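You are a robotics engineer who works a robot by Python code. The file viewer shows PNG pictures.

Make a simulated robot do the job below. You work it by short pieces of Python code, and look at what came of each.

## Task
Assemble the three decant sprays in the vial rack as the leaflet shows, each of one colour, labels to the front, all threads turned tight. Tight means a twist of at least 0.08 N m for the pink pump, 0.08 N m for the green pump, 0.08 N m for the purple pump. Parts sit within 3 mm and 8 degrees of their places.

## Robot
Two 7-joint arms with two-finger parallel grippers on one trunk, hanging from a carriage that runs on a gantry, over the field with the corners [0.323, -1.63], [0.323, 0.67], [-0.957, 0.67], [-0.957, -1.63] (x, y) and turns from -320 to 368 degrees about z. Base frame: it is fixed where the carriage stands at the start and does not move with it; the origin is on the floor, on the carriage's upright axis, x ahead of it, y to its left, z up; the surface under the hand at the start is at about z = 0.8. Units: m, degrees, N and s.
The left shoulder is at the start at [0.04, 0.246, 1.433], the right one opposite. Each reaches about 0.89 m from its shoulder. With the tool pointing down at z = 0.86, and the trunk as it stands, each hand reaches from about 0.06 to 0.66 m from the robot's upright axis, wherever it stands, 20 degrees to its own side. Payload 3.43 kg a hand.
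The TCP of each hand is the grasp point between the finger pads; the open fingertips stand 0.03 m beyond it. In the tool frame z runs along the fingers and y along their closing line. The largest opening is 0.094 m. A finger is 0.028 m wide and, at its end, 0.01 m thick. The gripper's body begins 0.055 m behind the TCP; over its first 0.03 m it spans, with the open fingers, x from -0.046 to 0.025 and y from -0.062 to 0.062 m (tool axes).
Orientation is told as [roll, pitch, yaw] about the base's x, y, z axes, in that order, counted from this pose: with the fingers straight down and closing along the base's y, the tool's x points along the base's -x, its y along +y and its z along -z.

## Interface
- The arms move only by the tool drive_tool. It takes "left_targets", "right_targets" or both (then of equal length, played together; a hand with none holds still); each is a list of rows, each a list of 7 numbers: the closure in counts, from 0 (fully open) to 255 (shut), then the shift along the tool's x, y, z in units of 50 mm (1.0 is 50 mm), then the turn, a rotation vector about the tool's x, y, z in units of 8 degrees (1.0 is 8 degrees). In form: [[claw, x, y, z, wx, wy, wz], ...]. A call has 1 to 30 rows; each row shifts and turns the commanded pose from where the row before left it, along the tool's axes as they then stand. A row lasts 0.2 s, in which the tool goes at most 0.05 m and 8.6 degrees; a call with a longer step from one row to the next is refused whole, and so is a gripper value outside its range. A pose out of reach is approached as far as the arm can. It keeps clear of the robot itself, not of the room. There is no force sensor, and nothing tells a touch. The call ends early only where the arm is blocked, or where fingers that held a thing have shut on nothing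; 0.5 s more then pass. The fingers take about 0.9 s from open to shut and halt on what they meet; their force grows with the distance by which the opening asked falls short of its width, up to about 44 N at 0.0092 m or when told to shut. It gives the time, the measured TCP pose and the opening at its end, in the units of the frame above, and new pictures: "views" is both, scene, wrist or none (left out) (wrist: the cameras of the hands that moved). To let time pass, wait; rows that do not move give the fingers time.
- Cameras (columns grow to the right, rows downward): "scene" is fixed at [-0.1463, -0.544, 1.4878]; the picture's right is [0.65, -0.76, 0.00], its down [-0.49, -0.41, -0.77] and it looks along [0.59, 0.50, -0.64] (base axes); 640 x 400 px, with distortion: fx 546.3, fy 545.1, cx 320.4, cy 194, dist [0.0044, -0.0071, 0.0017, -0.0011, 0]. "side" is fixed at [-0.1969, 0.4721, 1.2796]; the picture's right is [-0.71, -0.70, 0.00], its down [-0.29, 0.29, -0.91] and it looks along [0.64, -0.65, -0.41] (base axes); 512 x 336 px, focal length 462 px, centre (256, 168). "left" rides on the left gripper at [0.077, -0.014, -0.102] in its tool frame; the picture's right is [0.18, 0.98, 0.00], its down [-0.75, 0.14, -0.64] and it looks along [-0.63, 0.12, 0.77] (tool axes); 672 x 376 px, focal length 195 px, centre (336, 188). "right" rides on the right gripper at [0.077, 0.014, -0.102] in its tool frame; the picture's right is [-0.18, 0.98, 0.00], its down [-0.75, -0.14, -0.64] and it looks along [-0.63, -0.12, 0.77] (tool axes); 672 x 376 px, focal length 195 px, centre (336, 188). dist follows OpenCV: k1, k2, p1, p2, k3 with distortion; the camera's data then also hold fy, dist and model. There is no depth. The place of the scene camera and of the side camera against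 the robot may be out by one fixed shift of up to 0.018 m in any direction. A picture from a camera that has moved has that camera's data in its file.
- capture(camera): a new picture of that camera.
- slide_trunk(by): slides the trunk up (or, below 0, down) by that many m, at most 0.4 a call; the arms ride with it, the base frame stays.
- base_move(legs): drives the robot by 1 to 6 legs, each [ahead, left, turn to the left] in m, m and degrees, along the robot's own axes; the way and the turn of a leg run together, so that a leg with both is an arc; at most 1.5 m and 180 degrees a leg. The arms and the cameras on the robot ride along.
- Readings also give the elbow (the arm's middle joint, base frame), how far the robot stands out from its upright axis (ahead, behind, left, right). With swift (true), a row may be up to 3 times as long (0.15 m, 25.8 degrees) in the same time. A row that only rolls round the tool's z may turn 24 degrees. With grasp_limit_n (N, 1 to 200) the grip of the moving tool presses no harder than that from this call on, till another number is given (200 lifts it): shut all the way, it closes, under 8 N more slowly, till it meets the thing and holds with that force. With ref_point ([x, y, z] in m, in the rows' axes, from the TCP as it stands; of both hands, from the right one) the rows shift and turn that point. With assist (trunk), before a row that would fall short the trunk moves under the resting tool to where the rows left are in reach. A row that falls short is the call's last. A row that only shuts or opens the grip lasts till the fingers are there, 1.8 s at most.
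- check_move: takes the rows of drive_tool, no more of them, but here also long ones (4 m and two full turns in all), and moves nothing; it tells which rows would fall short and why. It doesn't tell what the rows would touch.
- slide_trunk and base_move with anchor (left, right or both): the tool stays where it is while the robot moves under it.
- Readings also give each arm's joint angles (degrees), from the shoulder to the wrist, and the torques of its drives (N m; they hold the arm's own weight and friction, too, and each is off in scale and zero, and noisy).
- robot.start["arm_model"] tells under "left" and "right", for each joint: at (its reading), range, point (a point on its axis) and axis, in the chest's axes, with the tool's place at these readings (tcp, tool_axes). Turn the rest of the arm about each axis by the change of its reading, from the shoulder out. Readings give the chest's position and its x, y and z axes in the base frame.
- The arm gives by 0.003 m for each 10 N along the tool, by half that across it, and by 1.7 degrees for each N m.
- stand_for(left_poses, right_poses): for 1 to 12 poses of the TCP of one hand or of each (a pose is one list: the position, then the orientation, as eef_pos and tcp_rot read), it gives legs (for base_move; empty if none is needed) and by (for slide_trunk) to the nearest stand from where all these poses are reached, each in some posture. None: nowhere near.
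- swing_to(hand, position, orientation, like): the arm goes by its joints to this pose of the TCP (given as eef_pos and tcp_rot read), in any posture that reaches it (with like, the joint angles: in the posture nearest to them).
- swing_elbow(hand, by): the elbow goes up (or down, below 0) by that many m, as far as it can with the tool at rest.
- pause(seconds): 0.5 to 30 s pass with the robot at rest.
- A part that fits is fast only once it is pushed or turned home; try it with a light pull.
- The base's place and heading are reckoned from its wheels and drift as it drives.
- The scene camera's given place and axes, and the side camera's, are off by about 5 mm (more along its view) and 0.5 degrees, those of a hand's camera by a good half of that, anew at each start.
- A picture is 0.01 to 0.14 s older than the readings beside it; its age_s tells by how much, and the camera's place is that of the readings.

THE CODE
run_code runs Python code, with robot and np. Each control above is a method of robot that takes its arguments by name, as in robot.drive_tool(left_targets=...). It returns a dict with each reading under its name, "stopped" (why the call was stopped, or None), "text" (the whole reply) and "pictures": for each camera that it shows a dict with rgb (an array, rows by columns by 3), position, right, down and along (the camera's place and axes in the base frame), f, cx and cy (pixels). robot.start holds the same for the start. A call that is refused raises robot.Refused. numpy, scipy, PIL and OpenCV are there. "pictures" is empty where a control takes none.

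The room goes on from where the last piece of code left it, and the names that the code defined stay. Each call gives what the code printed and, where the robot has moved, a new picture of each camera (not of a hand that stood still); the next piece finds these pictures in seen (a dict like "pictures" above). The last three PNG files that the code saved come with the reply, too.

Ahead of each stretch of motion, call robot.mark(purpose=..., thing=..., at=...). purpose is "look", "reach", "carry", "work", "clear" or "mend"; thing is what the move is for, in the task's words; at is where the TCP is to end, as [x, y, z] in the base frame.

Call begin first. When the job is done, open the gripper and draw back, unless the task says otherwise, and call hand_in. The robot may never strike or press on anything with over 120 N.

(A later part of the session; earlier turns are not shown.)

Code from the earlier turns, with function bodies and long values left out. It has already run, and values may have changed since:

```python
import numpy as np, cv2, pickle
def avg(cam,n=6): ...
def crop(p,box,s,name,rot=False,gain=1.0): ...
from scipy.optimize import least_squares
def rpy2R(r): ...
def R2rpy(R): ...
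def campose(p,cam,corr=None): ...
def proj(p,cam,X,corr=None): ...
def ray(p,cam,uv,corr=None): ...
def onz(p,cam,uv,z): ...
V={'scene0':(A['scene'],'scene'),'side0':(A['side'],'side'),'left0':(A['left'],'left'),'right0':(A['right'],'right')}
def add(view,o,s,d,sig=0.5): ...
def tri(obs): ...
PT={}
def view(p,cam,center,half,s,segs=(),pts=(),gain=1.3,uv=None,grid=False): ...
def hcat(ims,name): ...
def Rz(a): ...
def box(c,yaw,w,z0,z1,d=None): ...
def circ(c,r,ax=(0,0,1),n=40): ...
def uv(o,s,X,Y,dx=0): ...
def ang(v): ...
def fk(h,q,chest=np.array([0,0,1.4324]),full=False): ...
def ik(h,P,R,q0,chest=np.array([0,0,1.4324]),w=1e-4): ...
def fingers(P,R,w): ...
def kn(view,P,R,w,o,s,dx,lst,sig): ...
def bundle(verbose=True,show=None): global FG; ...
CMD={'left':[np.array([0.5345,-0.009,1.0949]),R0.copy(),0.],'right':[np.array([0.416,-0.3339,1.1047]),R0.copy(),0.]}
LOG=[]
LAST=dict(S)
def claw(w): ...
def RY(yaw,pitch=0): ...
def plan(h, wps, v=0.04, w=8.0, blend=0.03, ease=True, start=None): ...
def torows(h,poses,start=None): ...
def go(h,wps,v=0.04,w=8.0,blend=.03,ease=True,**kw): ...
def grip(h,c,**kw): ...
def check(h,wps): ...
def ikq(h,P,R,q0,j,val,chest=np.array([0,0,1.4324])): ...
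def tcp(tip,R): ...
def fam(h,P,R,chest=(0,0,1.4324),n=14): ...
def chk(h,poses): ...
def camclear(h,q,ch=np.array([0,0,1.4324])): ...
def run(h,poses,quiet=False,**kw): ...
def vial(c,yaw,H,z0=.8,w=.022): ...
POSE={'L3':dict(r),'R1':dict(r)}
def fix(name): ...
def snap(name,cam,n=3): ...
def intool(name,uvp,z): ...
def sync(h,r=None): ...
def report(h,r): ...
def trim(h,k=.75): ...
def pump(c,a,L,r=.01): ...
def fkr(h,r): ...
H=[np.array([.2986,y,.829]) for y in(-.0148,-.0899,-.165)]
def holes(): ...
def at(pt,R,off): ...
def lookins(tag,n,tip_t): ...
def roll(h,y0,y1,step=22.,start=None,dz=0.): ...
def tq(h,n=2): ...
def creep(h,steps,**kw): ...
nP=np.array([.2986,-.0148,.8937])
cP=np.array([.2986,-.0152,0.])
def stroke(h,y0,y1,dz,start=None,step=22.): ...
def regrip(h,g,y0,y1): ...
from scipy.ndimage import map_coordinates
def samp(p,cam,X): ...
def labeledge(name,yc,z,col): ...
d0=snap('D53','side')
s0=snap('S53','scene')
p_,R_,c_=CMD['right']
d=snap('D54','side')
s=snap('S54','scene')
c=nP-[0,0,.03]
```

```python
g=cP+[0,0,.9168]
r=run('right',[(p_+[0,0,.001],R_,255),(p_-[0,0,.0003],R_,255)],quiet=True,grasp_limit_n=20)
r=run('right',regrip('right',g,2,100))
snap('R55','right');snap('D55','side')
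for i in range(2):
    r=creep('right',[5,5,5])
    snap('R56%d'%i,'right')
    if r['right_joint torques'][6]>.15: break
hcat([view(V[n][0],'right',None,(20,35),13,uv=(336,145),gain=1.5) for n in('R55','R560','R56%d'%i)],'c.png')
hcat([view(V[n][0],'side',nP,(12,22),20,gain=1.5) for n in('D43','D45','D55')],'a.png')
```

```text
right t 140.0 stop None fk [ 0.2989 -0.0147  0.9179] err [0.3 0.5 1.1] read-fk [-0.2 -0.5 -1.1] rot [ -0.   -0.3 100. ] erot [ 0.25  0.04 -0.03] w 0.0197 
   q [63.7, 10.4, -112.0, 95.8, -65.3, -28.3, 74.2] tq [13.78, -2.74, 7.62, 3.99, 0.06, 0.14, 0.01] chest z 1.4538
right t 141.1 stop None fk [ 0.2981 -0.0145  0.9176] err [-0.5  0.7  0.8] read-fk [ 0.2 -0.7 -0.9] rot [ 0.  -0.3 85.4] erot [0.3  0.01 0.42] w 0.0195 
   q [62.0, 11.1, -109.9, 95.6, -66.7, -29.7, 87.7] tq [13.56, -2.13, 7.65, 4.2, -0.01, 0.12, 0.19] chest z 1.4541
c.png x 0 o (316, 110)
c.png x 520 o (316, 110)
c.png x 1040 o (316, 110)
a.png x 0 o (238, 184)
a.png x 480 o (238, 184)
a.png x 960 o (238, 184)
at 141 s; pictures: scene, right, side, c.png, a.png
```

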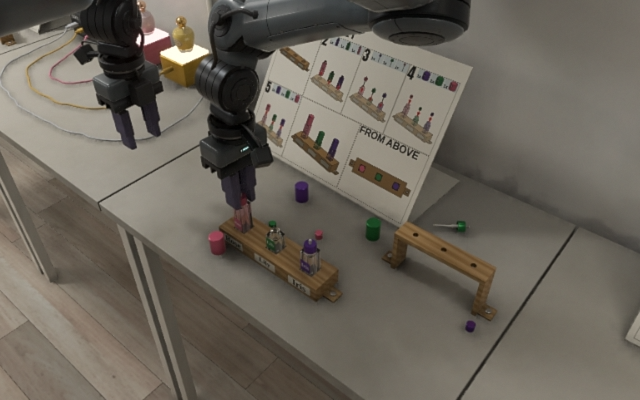

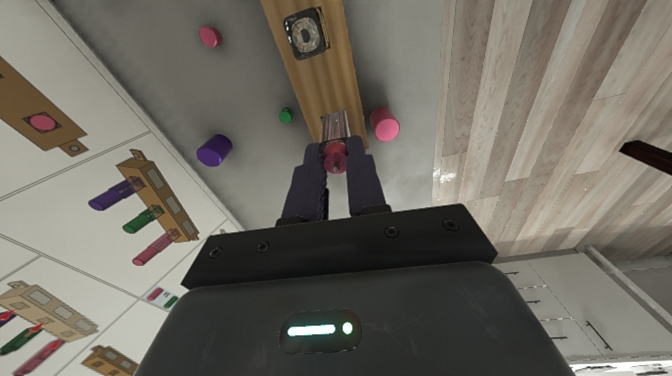

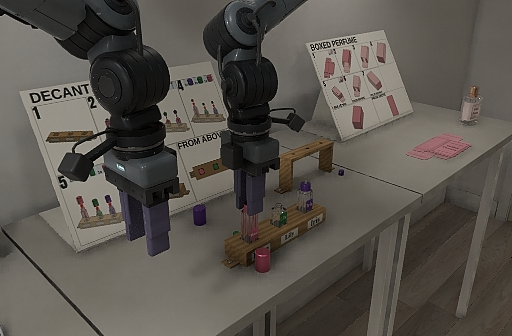

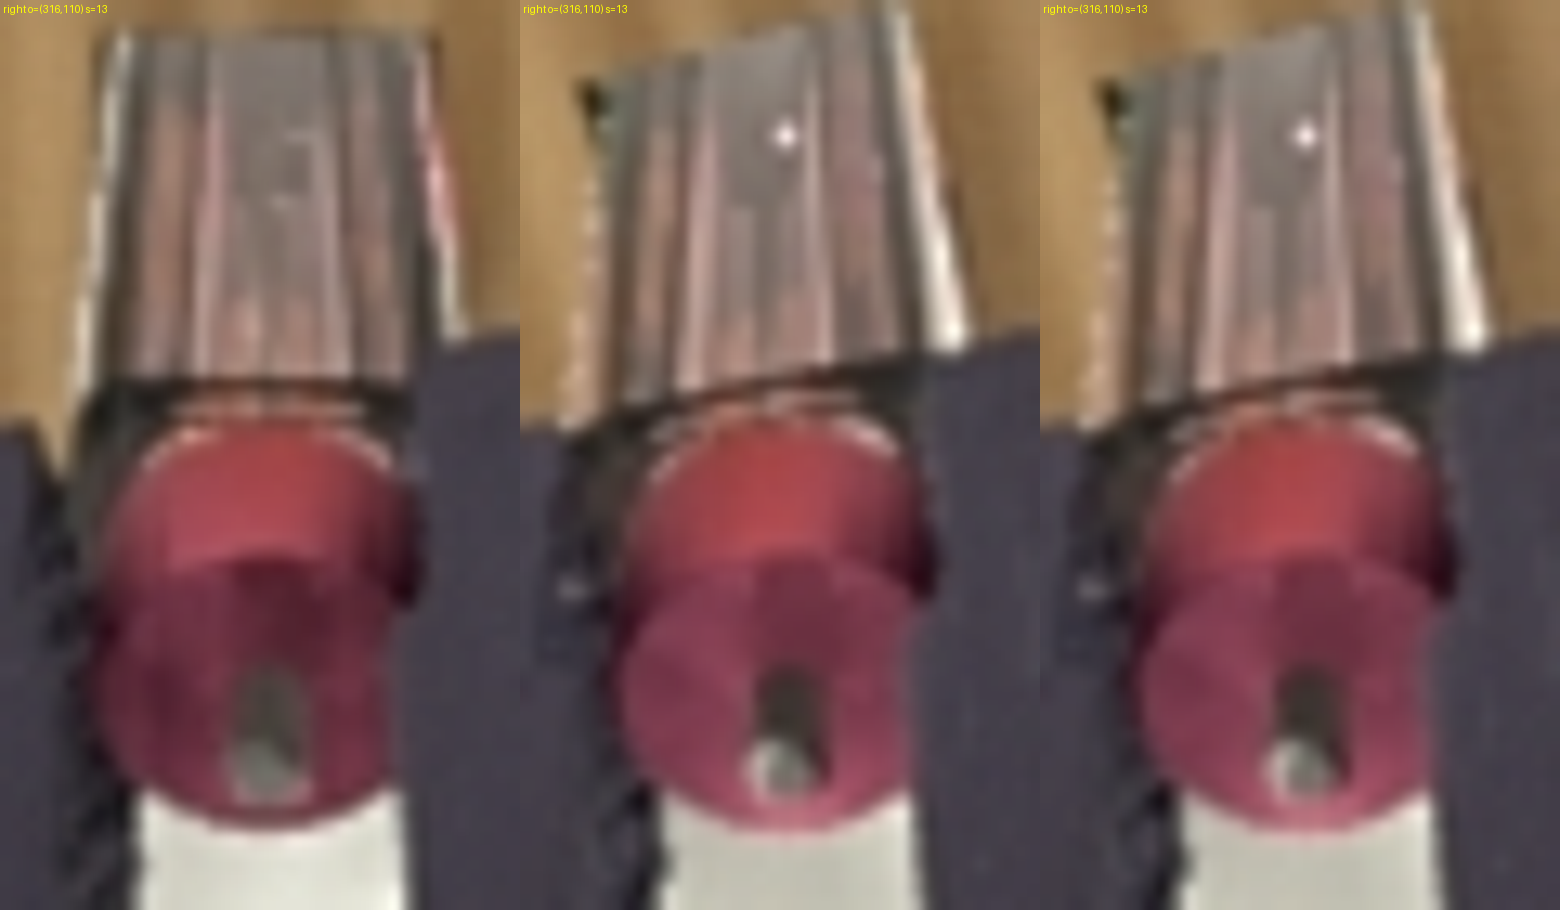

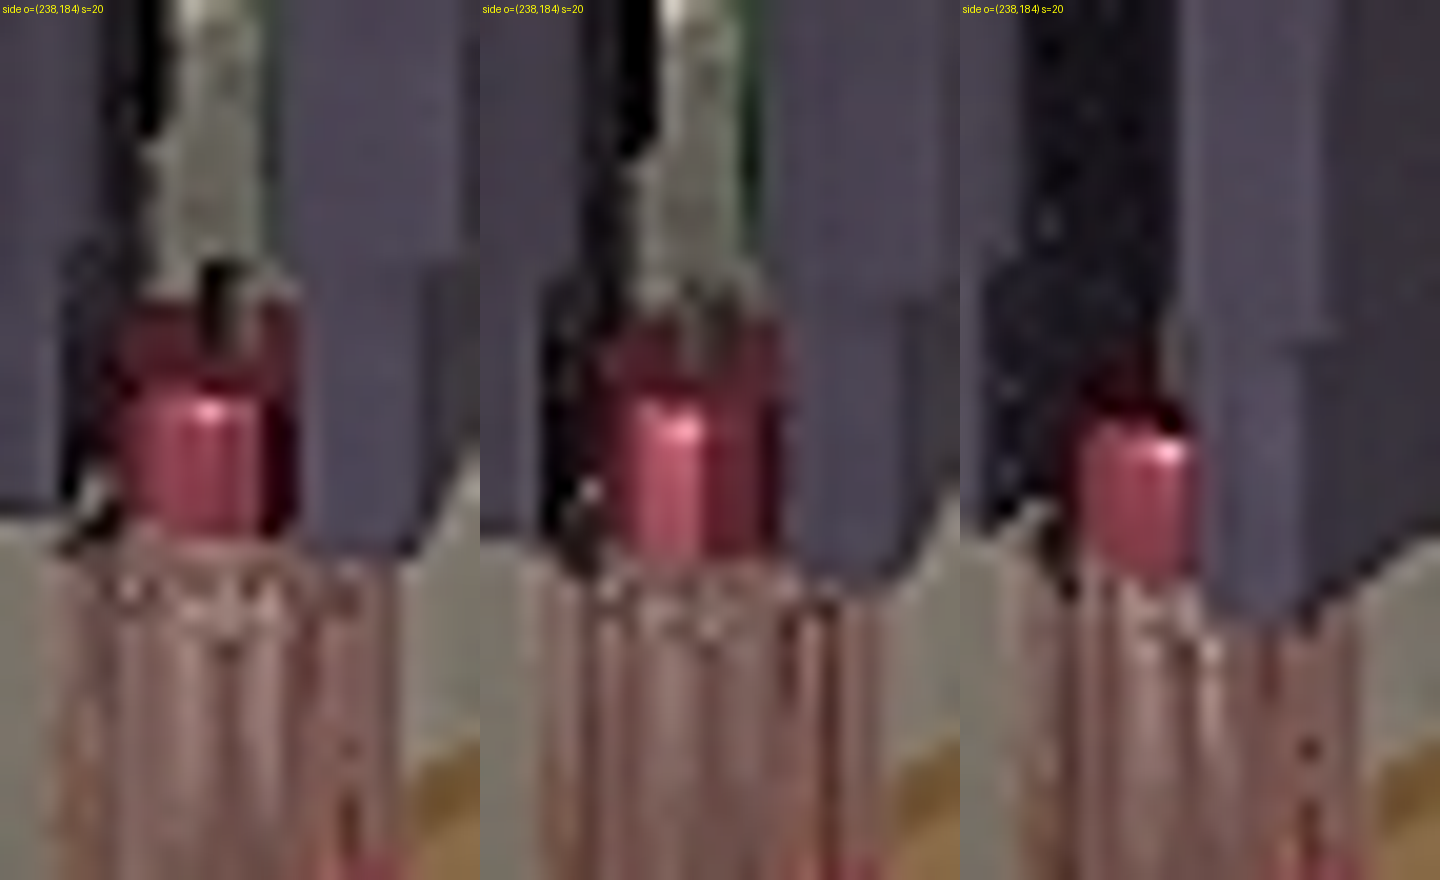

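```python
print(tq('right',1))
add('R40',(148,0),10,dict(stemG=(284,76),tipG=(330,852),cG=(293,275)),.4)
add('scene0',(330,195),7,dict(cG=(919,220)));add('right0',(270,0),5,dict(cG=(478,729)));add('R2',(120,155),8,dict(cG=(212,562)));add('R1',(280,0),6,dict(cG=(497,808)))
add('S40',(296-28,228),14,dict(sU=(589,171)));add('D40',(293-1144/15,171),15,dict(sU=(1333,127)))
bundle(show=['cG','tipG','stemG','sU','but','cap'])
cG=PT['cG'];hG=ang(PT['stemG']-PT['tipG']);print(hG)
print('table back',onz(V['right0'][0],'right',(315,199),.8),onz(V['scene0'][0],'scene',(577,227),.8))
RG=RY(hG,40);aG=Rz(hG)@[1,0,0];tipG=np.array([cG[0],cG[1],.8105])-.004*aG
print(robot.stand_for(right_poses=[list(map(float,[*tcp(tipG+[0,0,z],RG),*R2rpy(RG)])) for z in(0,.13)])['text'])
def seqG(off):
    o=np.array(off);RI=RY(30,-50)
    return [([.2986,-.015,.97],None,claw(.034)),([.4,-.2,.99],RY(20),None),(tcp(tipG+[0,0,.13],RG)-o,RG,None),(tcp(tipG+[0,0,.04],RG)-o,RG,None),(tcp(tipG,RG)-o,RG,None),(tcp(tipG+[0,0,.15],RG)-o,RG,None),(tcp(tipG+[-.05,.05,.17],RY(-15,-5))-o,RY(-15,-5),None),(tcp([.2986,-.09,.95],RI),RI,None),(tcp([.2986,-.09,.87],RI),RI,None)]
for off in[(.08,0,0),(.12,0,0),(.16,0,0),(.2,0,0),(.16,-.1,0),(.12,-.12,0)]:
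    print(off,end=' ');check('right',seqG(off))
```

```text
tq7 [0.18]
[14.1  -1.69  7.7   4.41 -0.08  0.13  0.18]
scene0 rms 0.23  []
side0 rms 0.23  [('tipU', [1.0, -0.2])]
right0 rms 0.33 [-0.7 -0.2 -0.1] [('capG', [1.4, 0.2])]
left0 rms 0.27 [-0.1  0.2 -0. ] []
L1 rms 0.41 [-0.4  0.2 -0.1] [('vU', [-0.3, 1.1])]
L4 rms 0.17 [ 0.3 -0.3  0.6] []
R1 rms 0.14 [0.7 0.4 0.5] []
L8 rms 0.18 [ 0.2  0.2 -0.3] []
L9 rms 0.33 [-0.1  0.  -0.2] []
R2 rms 0.14 [ 0.5 -0.2  0. ] []
S16 rms 0.7  [('nG', [-0.3, 2.0])]
D16 rms 0.25  []
R6 rms 0.35 [ 0.2 -0.1  0.1] []
L13 rms 0.39 [0.3 0.2 0. ] []
L12 rms 0.15 [-0.1 -0.2 -0. ] []
R40 rms 0.02 [-0.1  0.  -0. ] []
S40 rms 0.18  []
D40 rms 0.23  []
fingers [[-1.5, 0.2], [0.4, -0.1], [0.2, -0.6], [-0.3, 0.2], [0.3, -0.3], [0.2, 0.2], [-0.1, 0.2], [-0.0, -0.6], [0.3, -0.3], [0.7, -0.2], [-0.3, -0.6], [-1.0, -0.3], [-0.8, 0.5], [-0.1, -0.1], [0.0, -0.7], [0.4, 0.2]] [0.0136 0.0007 0.03  ]
scene [9.9596 9.473  5.1681] [-0.423   0.3207  0.2567]
side [1.2753 8.5394 4.6784] [ 0.34   -0.1547 -0.3803]
left [ 1.2521 -1.0149  0.1101] [ 0.1931 -0.0915  0.268 ]
right [-0.9618  0.3645  0.4187] [-0.0905  0.1122  0.2687]
butG [ 0.3504 -0.0306  0.8103]
butP [ 0.3843 -0.1103  0.8099]
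butU [ 0.3797 -0.4067  0.8114]
cG [ 0.5595 -0.2927  0.8098]
capG [ 0.447  -0.1811  0.8316]
capP [0.2504 0.0024 0.8324]
capU [ 0.4433 -0.0185  0.832 ]
sU [ 0.2984 -0.1651  0.8934]
stemG [ 0.5676 -0.3043  0.8097]
tipG [ 0.5303 -0.2527  0.8107]
-54.12443864170287
table back [ 0.7059 -0.4497  0.8   ] [ 0.7021 -0.4494  0.8   ]
legs: [[0.15, 0.0, 0.0]]
by: -0.2
(0.08, 0, 0) right hand would fall short: row 4, 5, 6 (row 4: joint 7 at its end (1 is at the shoulder); short by 0.018 m and 0.0 degrees; another posture of the arm reaches the last pose; with assist the robot looks for a place from which the rows are in reach)
(0.12, 0, 0) right hand would fall short: row 5 (row 5: joint 7 at its end (1 is at the shoulder); short by 0.008 m and 0.0 degrees; another posture of the arm reaches the last pose; with assist the robot looks for a place from which the rows are in reach)
(0.16, 0, 0) every row is in reach
(0.2, 0, 0) every row is in reach
(0.16, -0.1, 0) right hand would fall short: row 7, 8 (row 7: joint 5, 7 at its end (1 is at the shoulder); short by 0.043 m and 25.0 degrees; another posture of the arm reaches the last pose; with assist the robot looks for a place from which the rows are in reach)
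(0.12, -0.12, 0) right hand would fall short: row 7 (row 7: joint 5, 7 at its end (1 is at the shoulder); short by 0.025 m and 14.0 degrees; another posture of the arm reaches the last pose; with assist the robot looks for a place from which the rows are in reach)
at 142 s; pictures: scene, side
```

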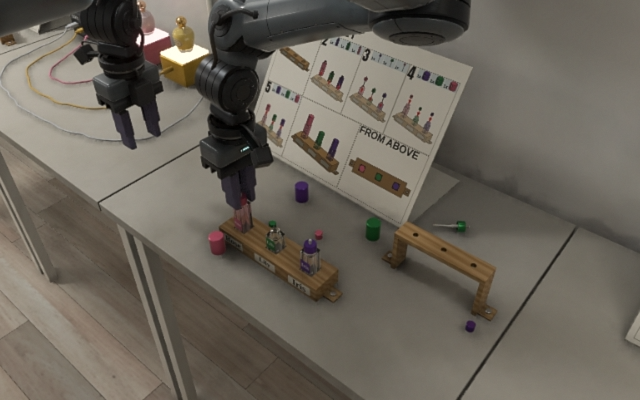

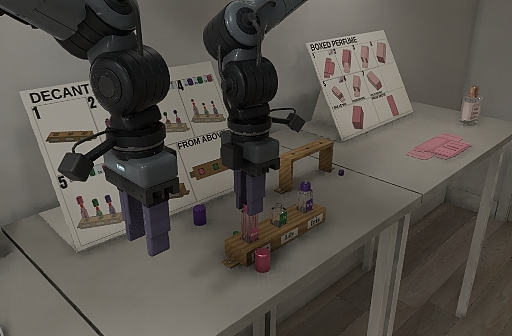

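```python
BASE=np.zeros(3)
def fkr(h,r):
    p,R=fk(h,r[h+'_joint angles'],np.zeros(3));C=np.array(r['chest axes']).T
    z=1.433+.115-r['trunk travel left (down, up)'][1]
    b=r.get('base',np.zeros(3));C=Rz(b[2])@C
    return C@p+np.array([b[0],b[1],z]),C@R
def run(h,poses,quiet=False,**kw):
    for i in range(0,len(poses),30):
        ps=poses[i:i+30]
        r=robot.drive_tool(**{h+'_targets':torows(h,ps)},**kw);r['base']=BASE
        CMD[h]=list(ps[-1]);LOG.append((h,list(CMD[h]),{k:v for k,v in r.items() if k!='pictures'}));LAST.update(r)
        if r['stopped']:
            report(h,r);sync(h,r);raise RuntimeError('stopped')
    if not quiet: report(h,r)
    return r
RG=RY(hG,35);tipG=np.array([cG[0],cG[1],.8095])-.004*aG;o=np.array([.19,0,0])
ps=[(CMD['right'][0],CMD['right'][1],claw(.034))]
ps2=plan('right',[([.2986,-.015,.975],RY(80),None),(tcp(tipG+[0,0,.12],RG)-o,RG,claw(.036))],w=8.4,blend=.02,start=ps[0]);chk('right',ps+ps2)
robot.mark(purpose='clear',thing='pink pump',at=[.2986,-.015,.97])
run('right',ps,quiet=True)
robot.mark(purpose='reach',thing='green pump',at=tcp(tipG,RG).tolist())
r=run('right',ps2)
s=snap('S60','scene');d=snap('D60','side');snap('R60','right')
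check('right',[(tcp(tipG+[0,0,.04],RG)-o,RG,None),(tcp(tipG-[0,0,.003],RG)-o,RG,None)])
hcat([view(s,'scene',H[1]+[0,0,.03],(60,50),7,gain=1.5),view(d,'side',H[1]+[0,0,.03],(45,40),8,gain=1.5)],'c.png')
```

```text
20 every row is in reach
right t 146.7 stop None fk [ 0.3776 -0.3032  0.9543] err [0.3 0.2 0.2] read-fk [ 0.6 -0.5  0.3] rot [ -0.2  35.1 -54.2] erot [-0.    0.16  0.  ] w 0.0344 
   q [57.7, 52.8, -90.8, 78.3, -68.1, 20.9, 165.6] tq [14.57, 4.78, 7.89, 2.19, -0.41, 0.61, 0.04] chest z 1.4541
every row is in reach
c.png x 0 o (215, 184)
c.png x 840 o (234, 169)
at 147 s; pictures: scene, right, side, c.png
```

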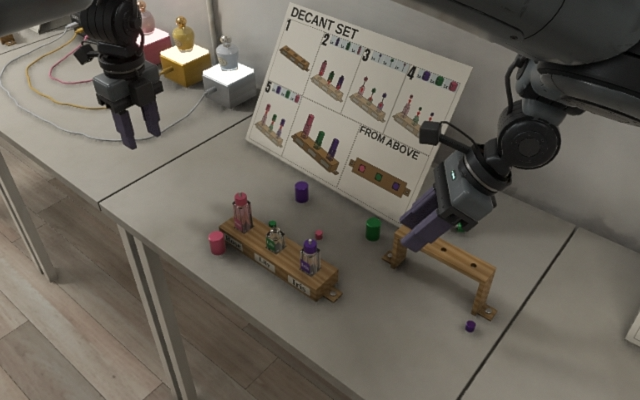

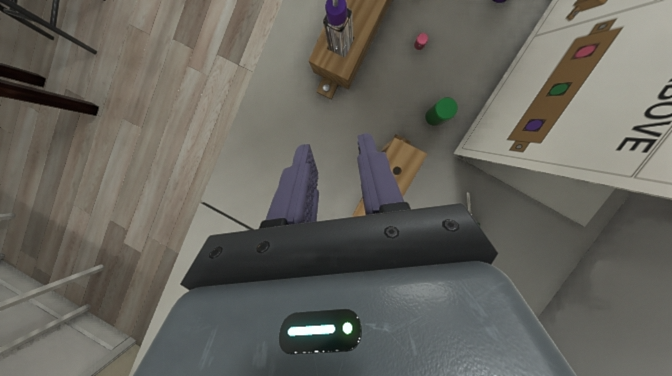

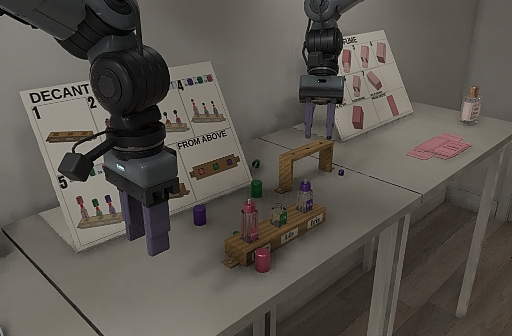

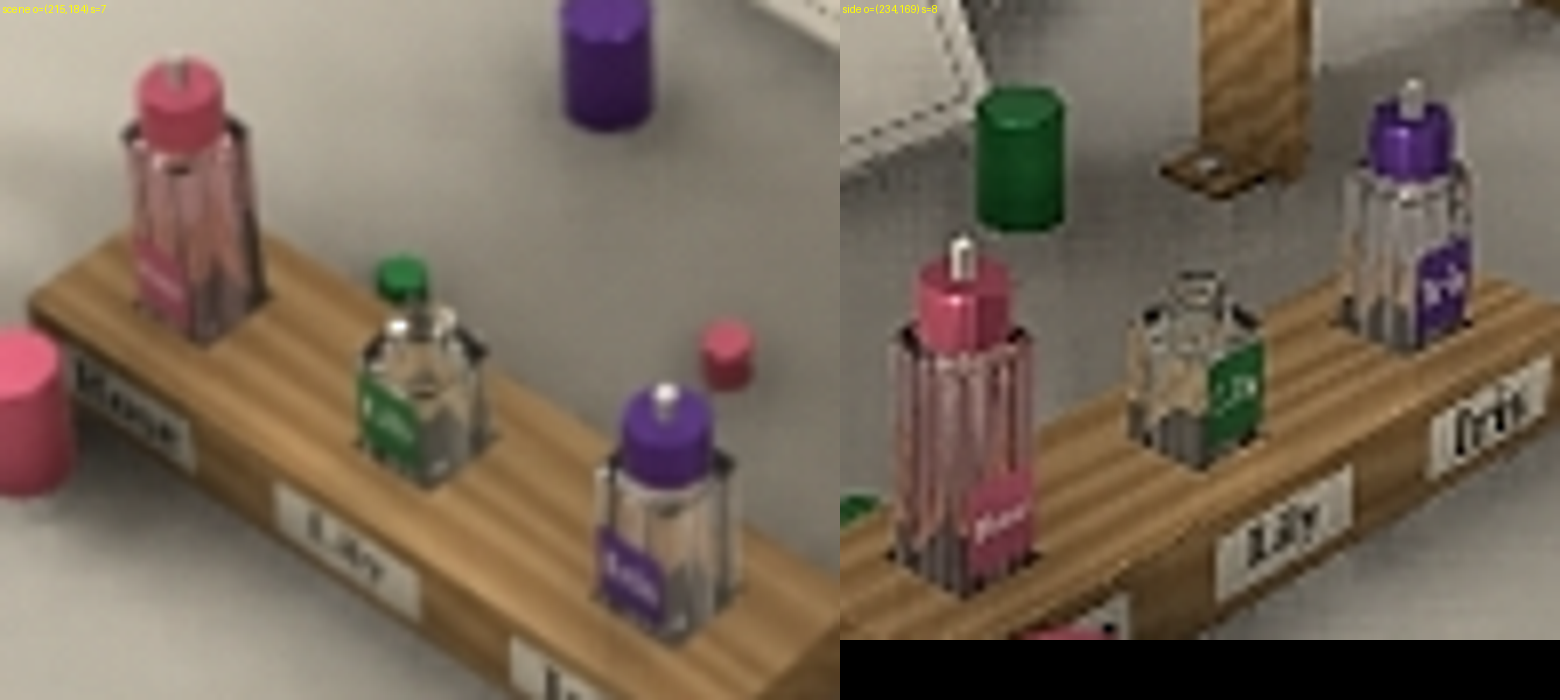

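```python
print(LAST['stands out'],LAST['chest position'],LAST['robot x, y, heading'])
assert LAST['stands out'][0]+.19<.715
r=robot.base_move(legs=[[.19,0,0]]);print(r['text'])
BASE=np.array([r['chest position'][0],r['chest position'][1],0.]);r['base']=BASE;LAST.update(r)
p=snap('R61','right');s=snap('S61','scene');d=snap('D61','side')
print(s['position'],s['right'])
hcat([view(p,'right',None,(190,110),4,pts=[PT[k] for k in PT],uv=(300,110),gain=1.3)],'a.png')
```

```text
[0.517, 0.094, 0.537, 0.564] [0.0009, 0.0008, 1.4541] [-0.0024, -0.0024, 0.3]
time: 148.5
left_eef_pos: [0.4601, 0.2005, 0.9601]
left_tcp_rot: [0.2, 0.1, -89.9]
left_gripper_width: 0.0403
left_joint angles: [71.8, 43.3, -119.5, 121.5, -58.6, -32.6, 72.5]
left_joint torques: [13.63, 1.26, 7.37, 5.21, -0.05, -0.4, 0.11]
left_elbow: [0.4774, 0.4577, 1.3563]
right_eef_pos: [0.5679, -0.3021, 0.9557]
right_tcp_rot: [-0.1, 35.0, -54.0]
right_gripper_width: 0.0344
right_joint angles: [57.8, 52.8, -90.8, 78.4, -68.1, 20.8, 165.6]
right_joint torques: [14.35, 5.18, 7.72, 1.93, -0.33, 0.67, 0.03]
right_elbow: [0.4256, -0.4957, 1.332]
trunk travel left (down, up): [-0.688, 0.093]
robot x, y, heading: [0.1908, 0.0015, -0.2]
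stands out: [0.517, 0.094, 0.537, 0.564]
chest position: [0.1897, -0.0001, 1.4556]
chest axes: [[1.0, 0.0014, 0.0001], [-0.0014, 1.0, 0.0], [-0.0001, 0.0, 1.0]]
[-0.1463 -0.544   1.4878] [ 0.6469 -0.7625  0.    ]
a.png x 0 o (110, 0)
at 148 s; pictures: scene, right, left, side, a.png
```

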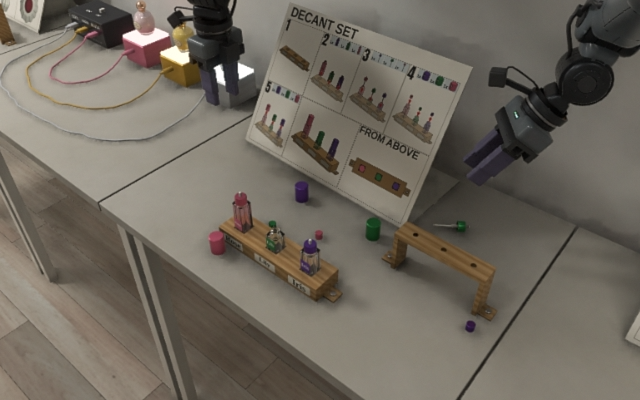

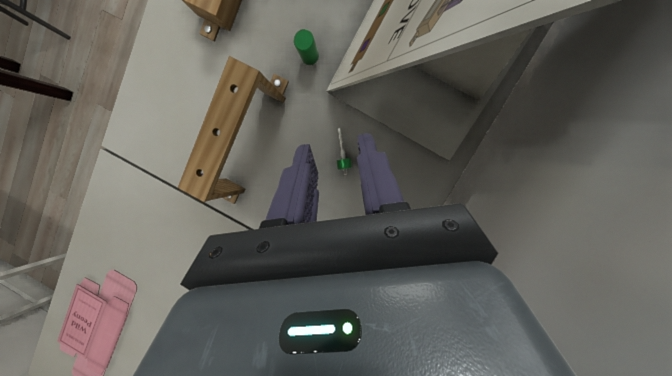

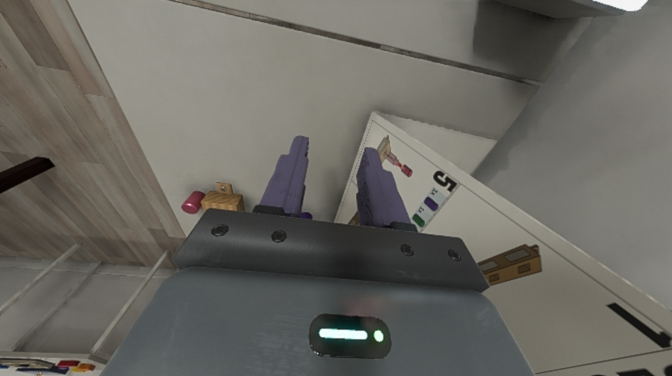

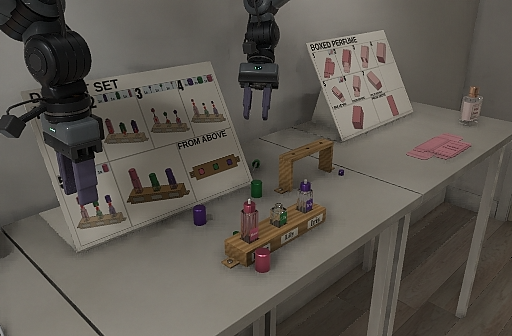

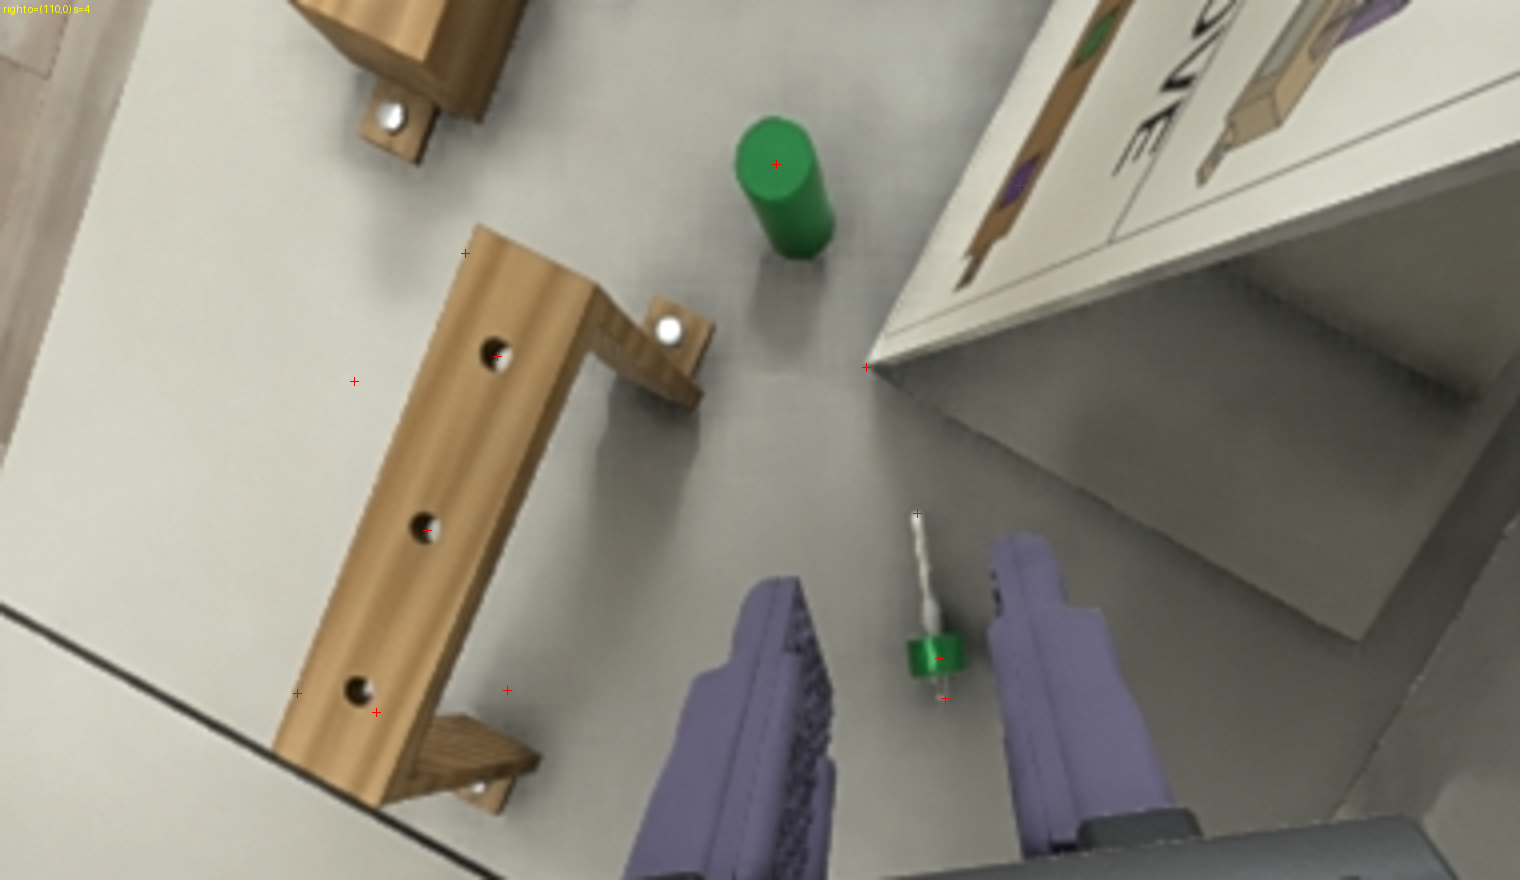

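```python
def reloc(name,o,s,d):
    global BASE
    p,h=V[name];X=np.array([PT[k] for k in d]);U=np.array([uv(o,s,*d[k]) for k in d])
    f=lambda x:(proj(p,h,X-[x[0],x[1],0])-U).ravel()
    x=least_squares(f,[0,0],x_scale=.001).x;print('base shift',x*1000,f(x).round(1))
    BASE=BASE+[x[0],x[1],0];LAST['base']=BASE;POSE[name]['base']=BASE;fix(name)
reloc('R61',(110,0),4,dict(s1=(496,354),s2=(425,527),capG=(776,159),lBR=(865,365),tipG=(916,511),cG=(937,655),lU=(1019,184)))
for h in CMD: sync(h)
r=go('right',[(tcp(tipG,RG),RG,claw(.031))],v=.025)
p=snap('R62','right');s=snap('S62','scene')
P,R=fkr('right',r)
sg=pump(cG,aG,.0495)+fingers(P,R,r['right_gripper_width'])
hcat([view(p,'right',cG-.015*aG,(40,50),9,sg,gain=1.4),view(s,'scene',cG+[0,0,.01],(35,40),11,sg,gain=1.4)],'b.png')
```

```text
base shift [ 0.7778 -0.5624] [-0.  -0.1  0.1  0.  -0.1  0.7  0.  -0.1 -0.   0.1  0.4  0.2 -0.2 -0.6]
right t 150.0 stop None fk [ 0.5654 -0.3035  0.8334] err [-1.8 -0.1 -0.7] read-fk [ 0.7  0.4 -0.3] rot [ -0.2  35.3 -54. ] erot [0.14 0.31 0.25] w 0.0311 
   q [49.6, 36.2, -96.5, 48.3, -61.1, 27.4, 153.0] tq [14.58, 5.6, 5.3, 1.3, -0.47, 0.61, 0.05] chest z 1.4556
b.png x 0 o (297, 92)
b.png x 720 o (427, 182)
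at 150 s; pictures: scene, right, side, b.png
```

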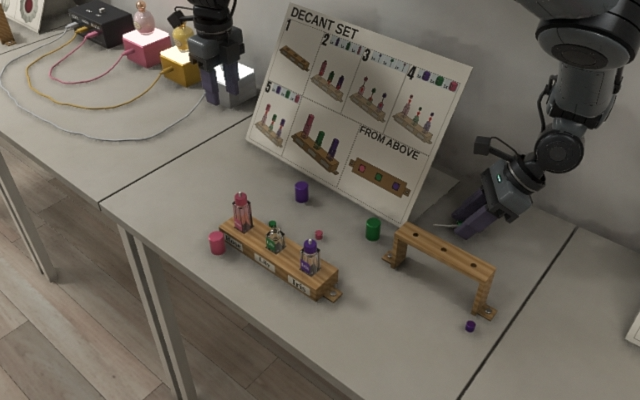

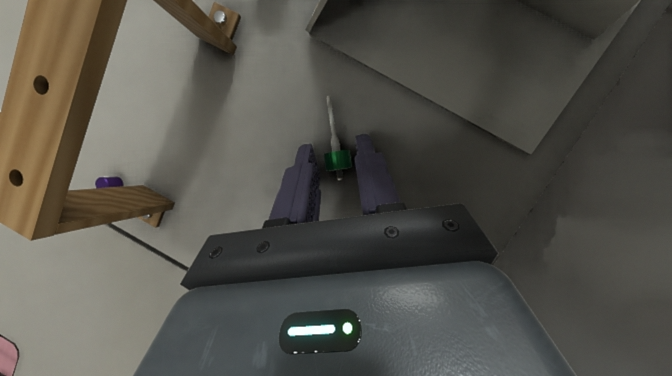

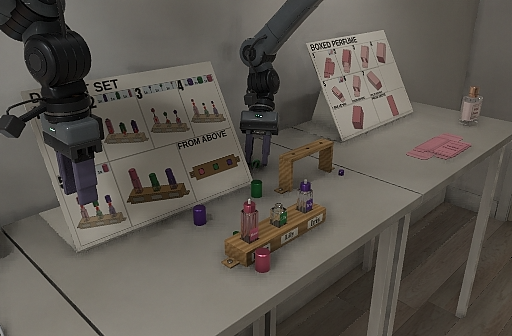

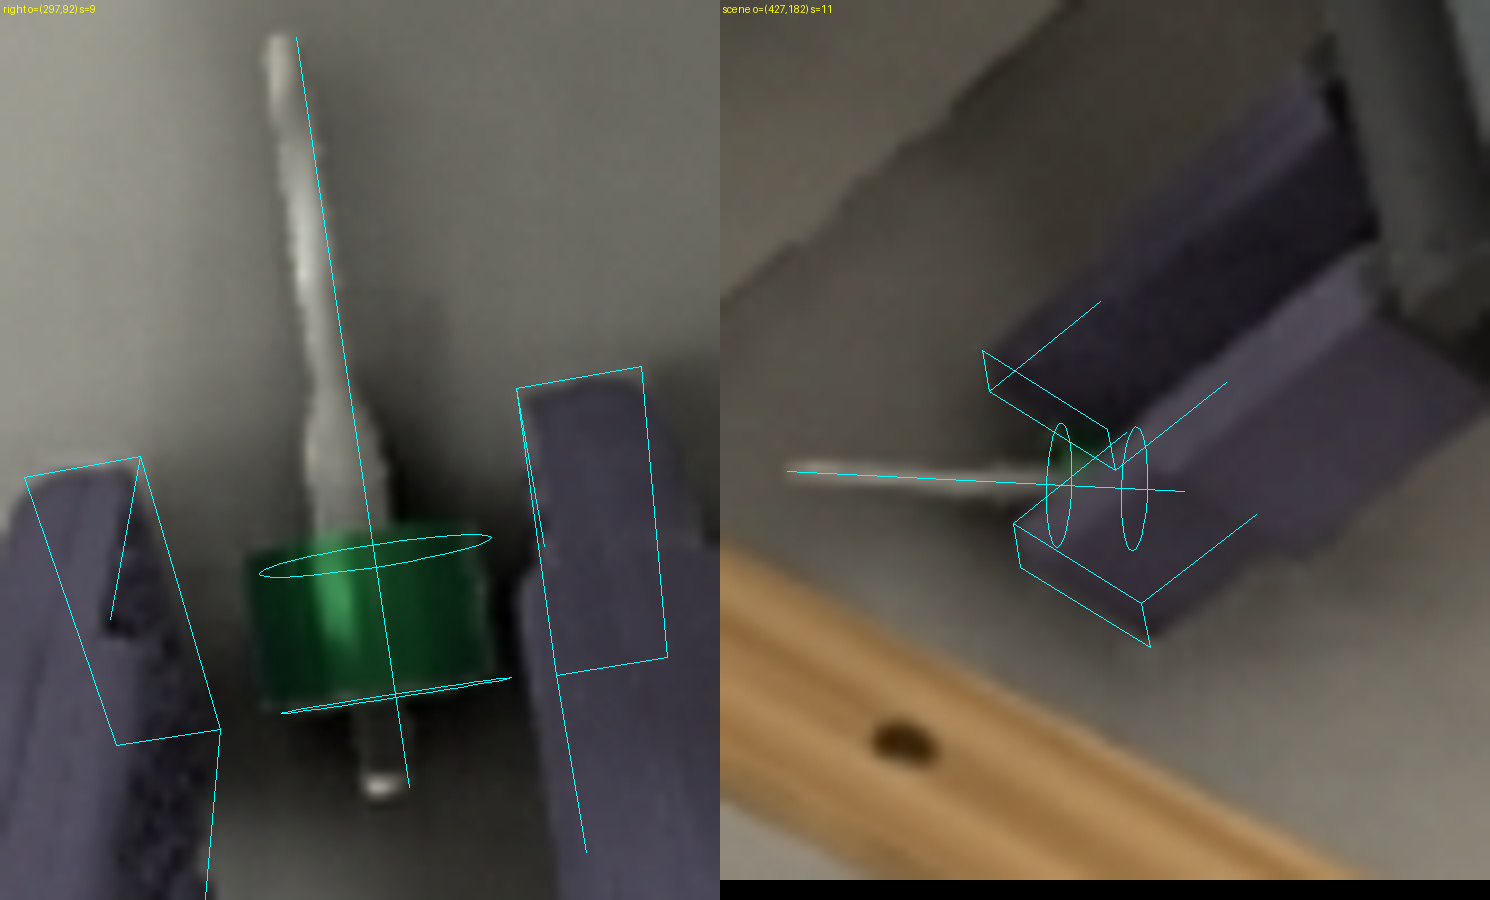

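```python
r=grip('right',255,grasp_limit_n=15)
assert .018<r['right_gripper_width']<.022
p0=snap('R63','right');Pg,Rg=fkr('right',r)
tipG_t=Rg.T@(PT['tipG']-Pg);cG_t=Rg.T@(cG-Pg);tipG_t[1]=cG_t[1]=0;print(tipG_t,cG_t)
nG=np.array([.2987,-.0897,.8687]);RI=RY(30,-55)
robot.mark(purpose='carry',thing='green pump',at=at(nG-[0,0,.046],RI,tipG_t).tolist())
r=go('right',[(tcp(tipG+[0,0,.14],RG),RG,None)],v=.035)
p=snap('R64','right')
r=robot.base_move(legs=[[-.19,0,0]]);print(r['stopped'],r['chest position'],r['chest axes'])
BASE=np.zeros(3);r['base']=BASE;LAST.update(r)
p=snap('R65','right');s=snap('S65','scene');d=snap('D65','side')
hcat([view(p,'right',None,(160,95),5,pts=[PT[k] for k in PT if k[0]!='h'],uv=(450,95),gain=1.3)],'a.png')
hcat([view(q,'right',None,(30,50),9,uv=(335,138),gain=1.4) for q in(p0,p)],'b.png')
```

```text
right t 151.3 stop None fk [ 0.5671 -0.3031  0.8344] err [-0.1  0.3  0.3] read-fk [ 0.8  1.2 -0.1] rot [ -0.1  35.  -54. ] erot [-0.04  0.11  0.23] w 0.0199 
   q [49.7, 36.3, -96.3, 48.6, -61.1, 27.0, 153.2] tq [14.89, 5.33, 5.33, 0.99, -0.6, 0.55, 0.04] chest z 1.4556
[0.0375 0.     0.0552] [-0.0036  0.      0.0275]
right t 152.9 stop None fk [ 0.5669 -0.3029  0.9749] err [-0.3  0.5  0.9] read-fk [-0.1  1.2 -1.2] rot [ -0.2  34.9 -54.1] erot [-0.18  0.02  0.06] w 0.0198 
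   q [57.5, 55.0, -87.4, 82.2, -70.7, 19.5, 167.1] tq [14.09, 4.6, 8.06, 1.84, -0.36, 0.73, -0.05] chest z 1.4551
None [0.0005, 0.0001, 1.4548] [[1.0, 0.0031, -0.0001], [-0.0031, 1.0, 0.0], [0.0001, 0.0, 1.0]]
a.png x 0 o (290, 0)
b.png x 0 o (305, 88)
b.png x 540 o (305, 88)
at 155 s; pictures: scene, right, left, side, a.png, b.png
```

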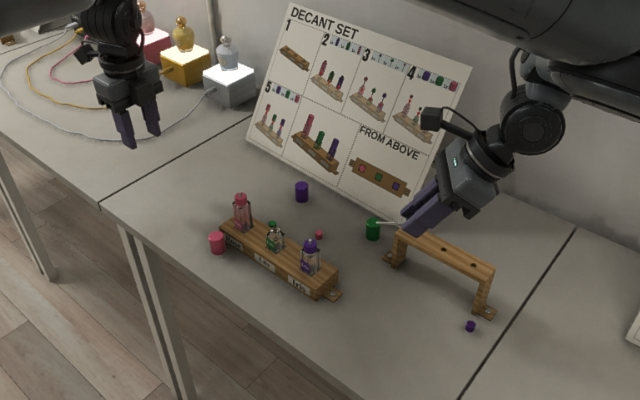

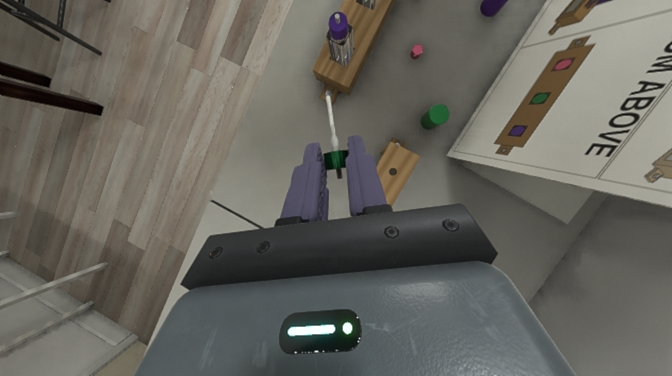

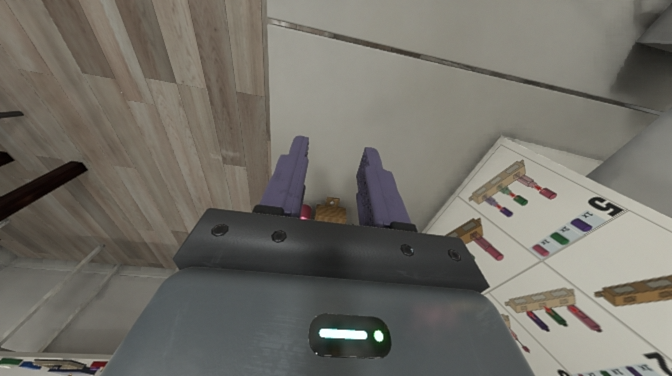

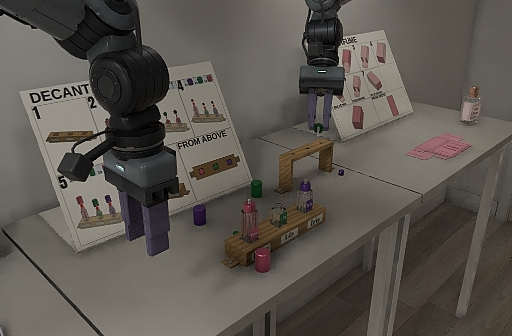

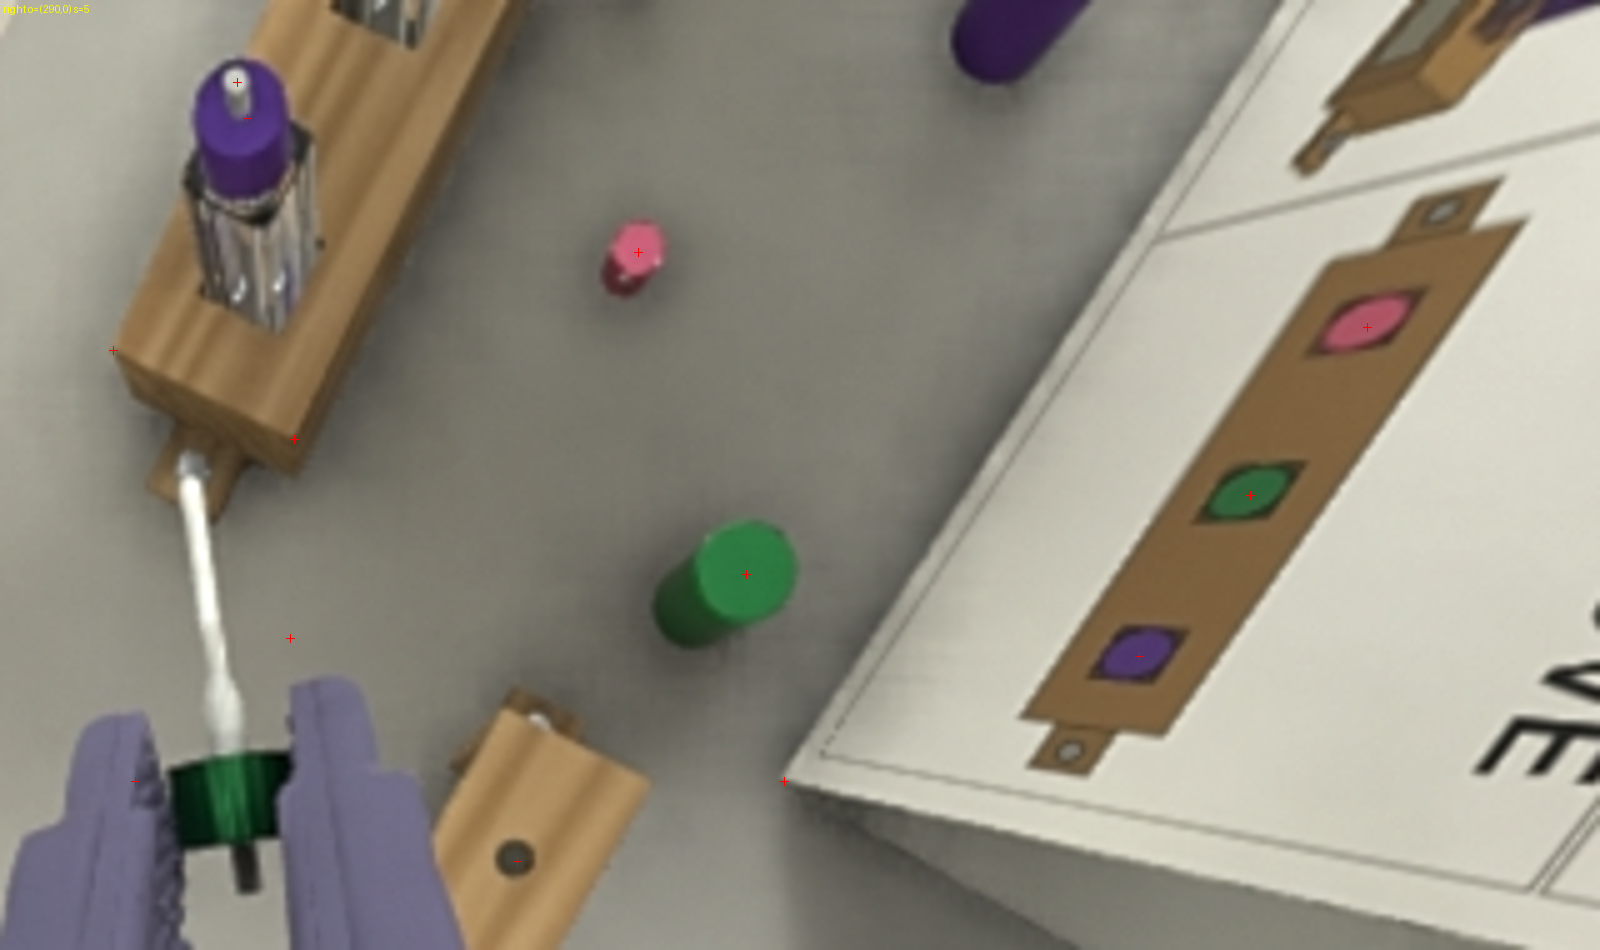

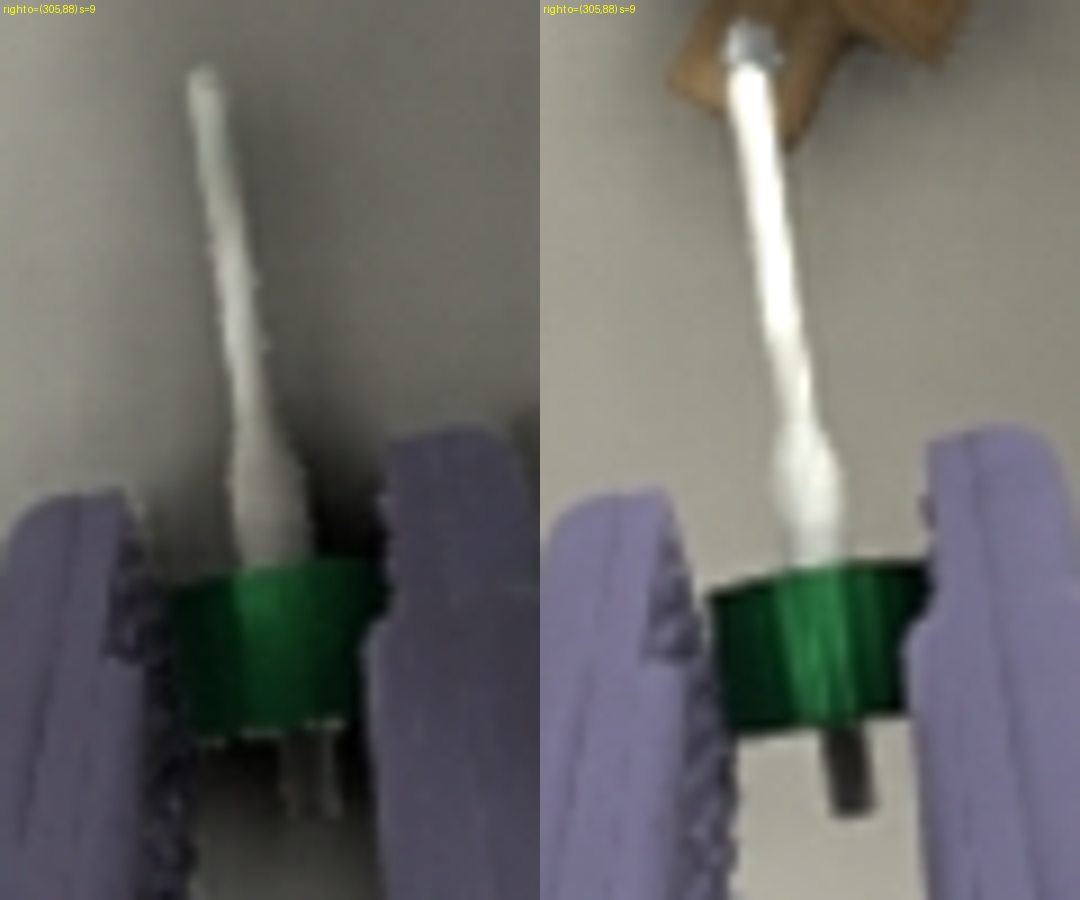

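```python
reloc('R65',(290,0),5,dict(sU=(236,81),butP=(641,247),capG=(748,571),s1=(516,858),lBR=(785,779),lU=(1140,654),lG=(1252,492),lP=(1367,322),rFR=(114,349)))
for h in CMD: sync(h)
Rm=RY(-5,-15)
ps=plan('right',[(tcp([.345,-.19,.975],Rm),Rm,None),(at(nG+[0,0,.035],RI,tipG_t),RI,None),(at(nG+[0,0,.005],RI,tipG_t),RI,None)],w=8.4,blend=.02,v=.03);chk('right',ps)
for q,R_,c in ps: print((q+R_@tipG_t).round(3),(q+R_@[.09,.014,-.1]).round(3),end=' | ')
r=run('right',ps)
p,s,d=lookins('66',nG,tipG_t)
```

```text
base shift [ 0.362  -0.6415] [ 0.3 -0.4 -0.4  0.4 -0.4  0.1  0.4  0.1 -0.  -0.   0.  -0.2 -0.2  0.1  0.2  0.3 -0.1 -0.4]
17 every row is in reach
[ 0.337 -0.248  0.949] [ 0.37  -0.271  1.109] | [ 0.331 -0.239  0.947] [ 0.35  -0.252  1.11 ] | [ 0.326 -0.232  0.944] [ 0.33  -0.234  1.109] | [ 0.321 -0.224  0.943] [ 0.311 -0.218  1.106] | [ 0.318 -0.217  0.941] [ 0.292 -0.204  1.103] | [ 0.316 -0.21   0.94 ] [ 0.273 -0.192  1.098] | [ 0.315 -0.202  0.94 ] [ 0.256 -0.181  1.092] | [ 0.315 -0.195  0.94 ] [ 0.24  -0.173  1.084] | [ 0.314 -0.187  0.938] [ 0.224 -0.166  1.074] | [ 0.313 -0.173  0.933] [ 0.207 -0.164  1.058] | [ 0.31  -0.159  0.926] [ 0.192 -0.163  1.039] | [ 0.308 -0.144  0.919] [ 0.179 -0.162  1.019] | [ 0.306 -0.129  0.914] [ 0.169 -0.161  0.999] | [ 0.303 -0.113  0.909] [ 0.161 -0.159  0.978] | [ 0.301 -0.098  0.904] [ 0.158 -0.159  0.957] | [ 0.299 -0.09   0.885] [ 0.156 -0.156  0.931] | [ 0.299 -0.09   0.874] [ 0.156 -0.156  0.92 ] | right t 158.9 stop None fk [ 0.2779 -0.1013  0.9359] err [-0.3  0.3 -0.2] read-fk [-0.5  0.2  1. ] rot [  0.2 -55.2  29.6] erot [ 0.19 -0.07 -0.16] w 0.0199 
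   q [39.2, 38.7, -133.9, 111.0, 67.6, -36.3, 39.9] tq [6.37, 2.9, 2.94, 7.13, 1.0, 0.65, 0.07] chest z 1.4548
tip [ 0.2985 -0.0893  0.8735] neck [ 0.2987 -0.0897  0.8687]
a.png x 0 o (308, 65)
a.png x 576 o (263, 211)
a.png x 1080 o (267, 186)
b.png x 0 o (308, 65)
b.png x 576 o (263, 211)
b.png x 1080 o (267, 186)
at 159 s; pictures: scene, right, side, a.png, b.png
```

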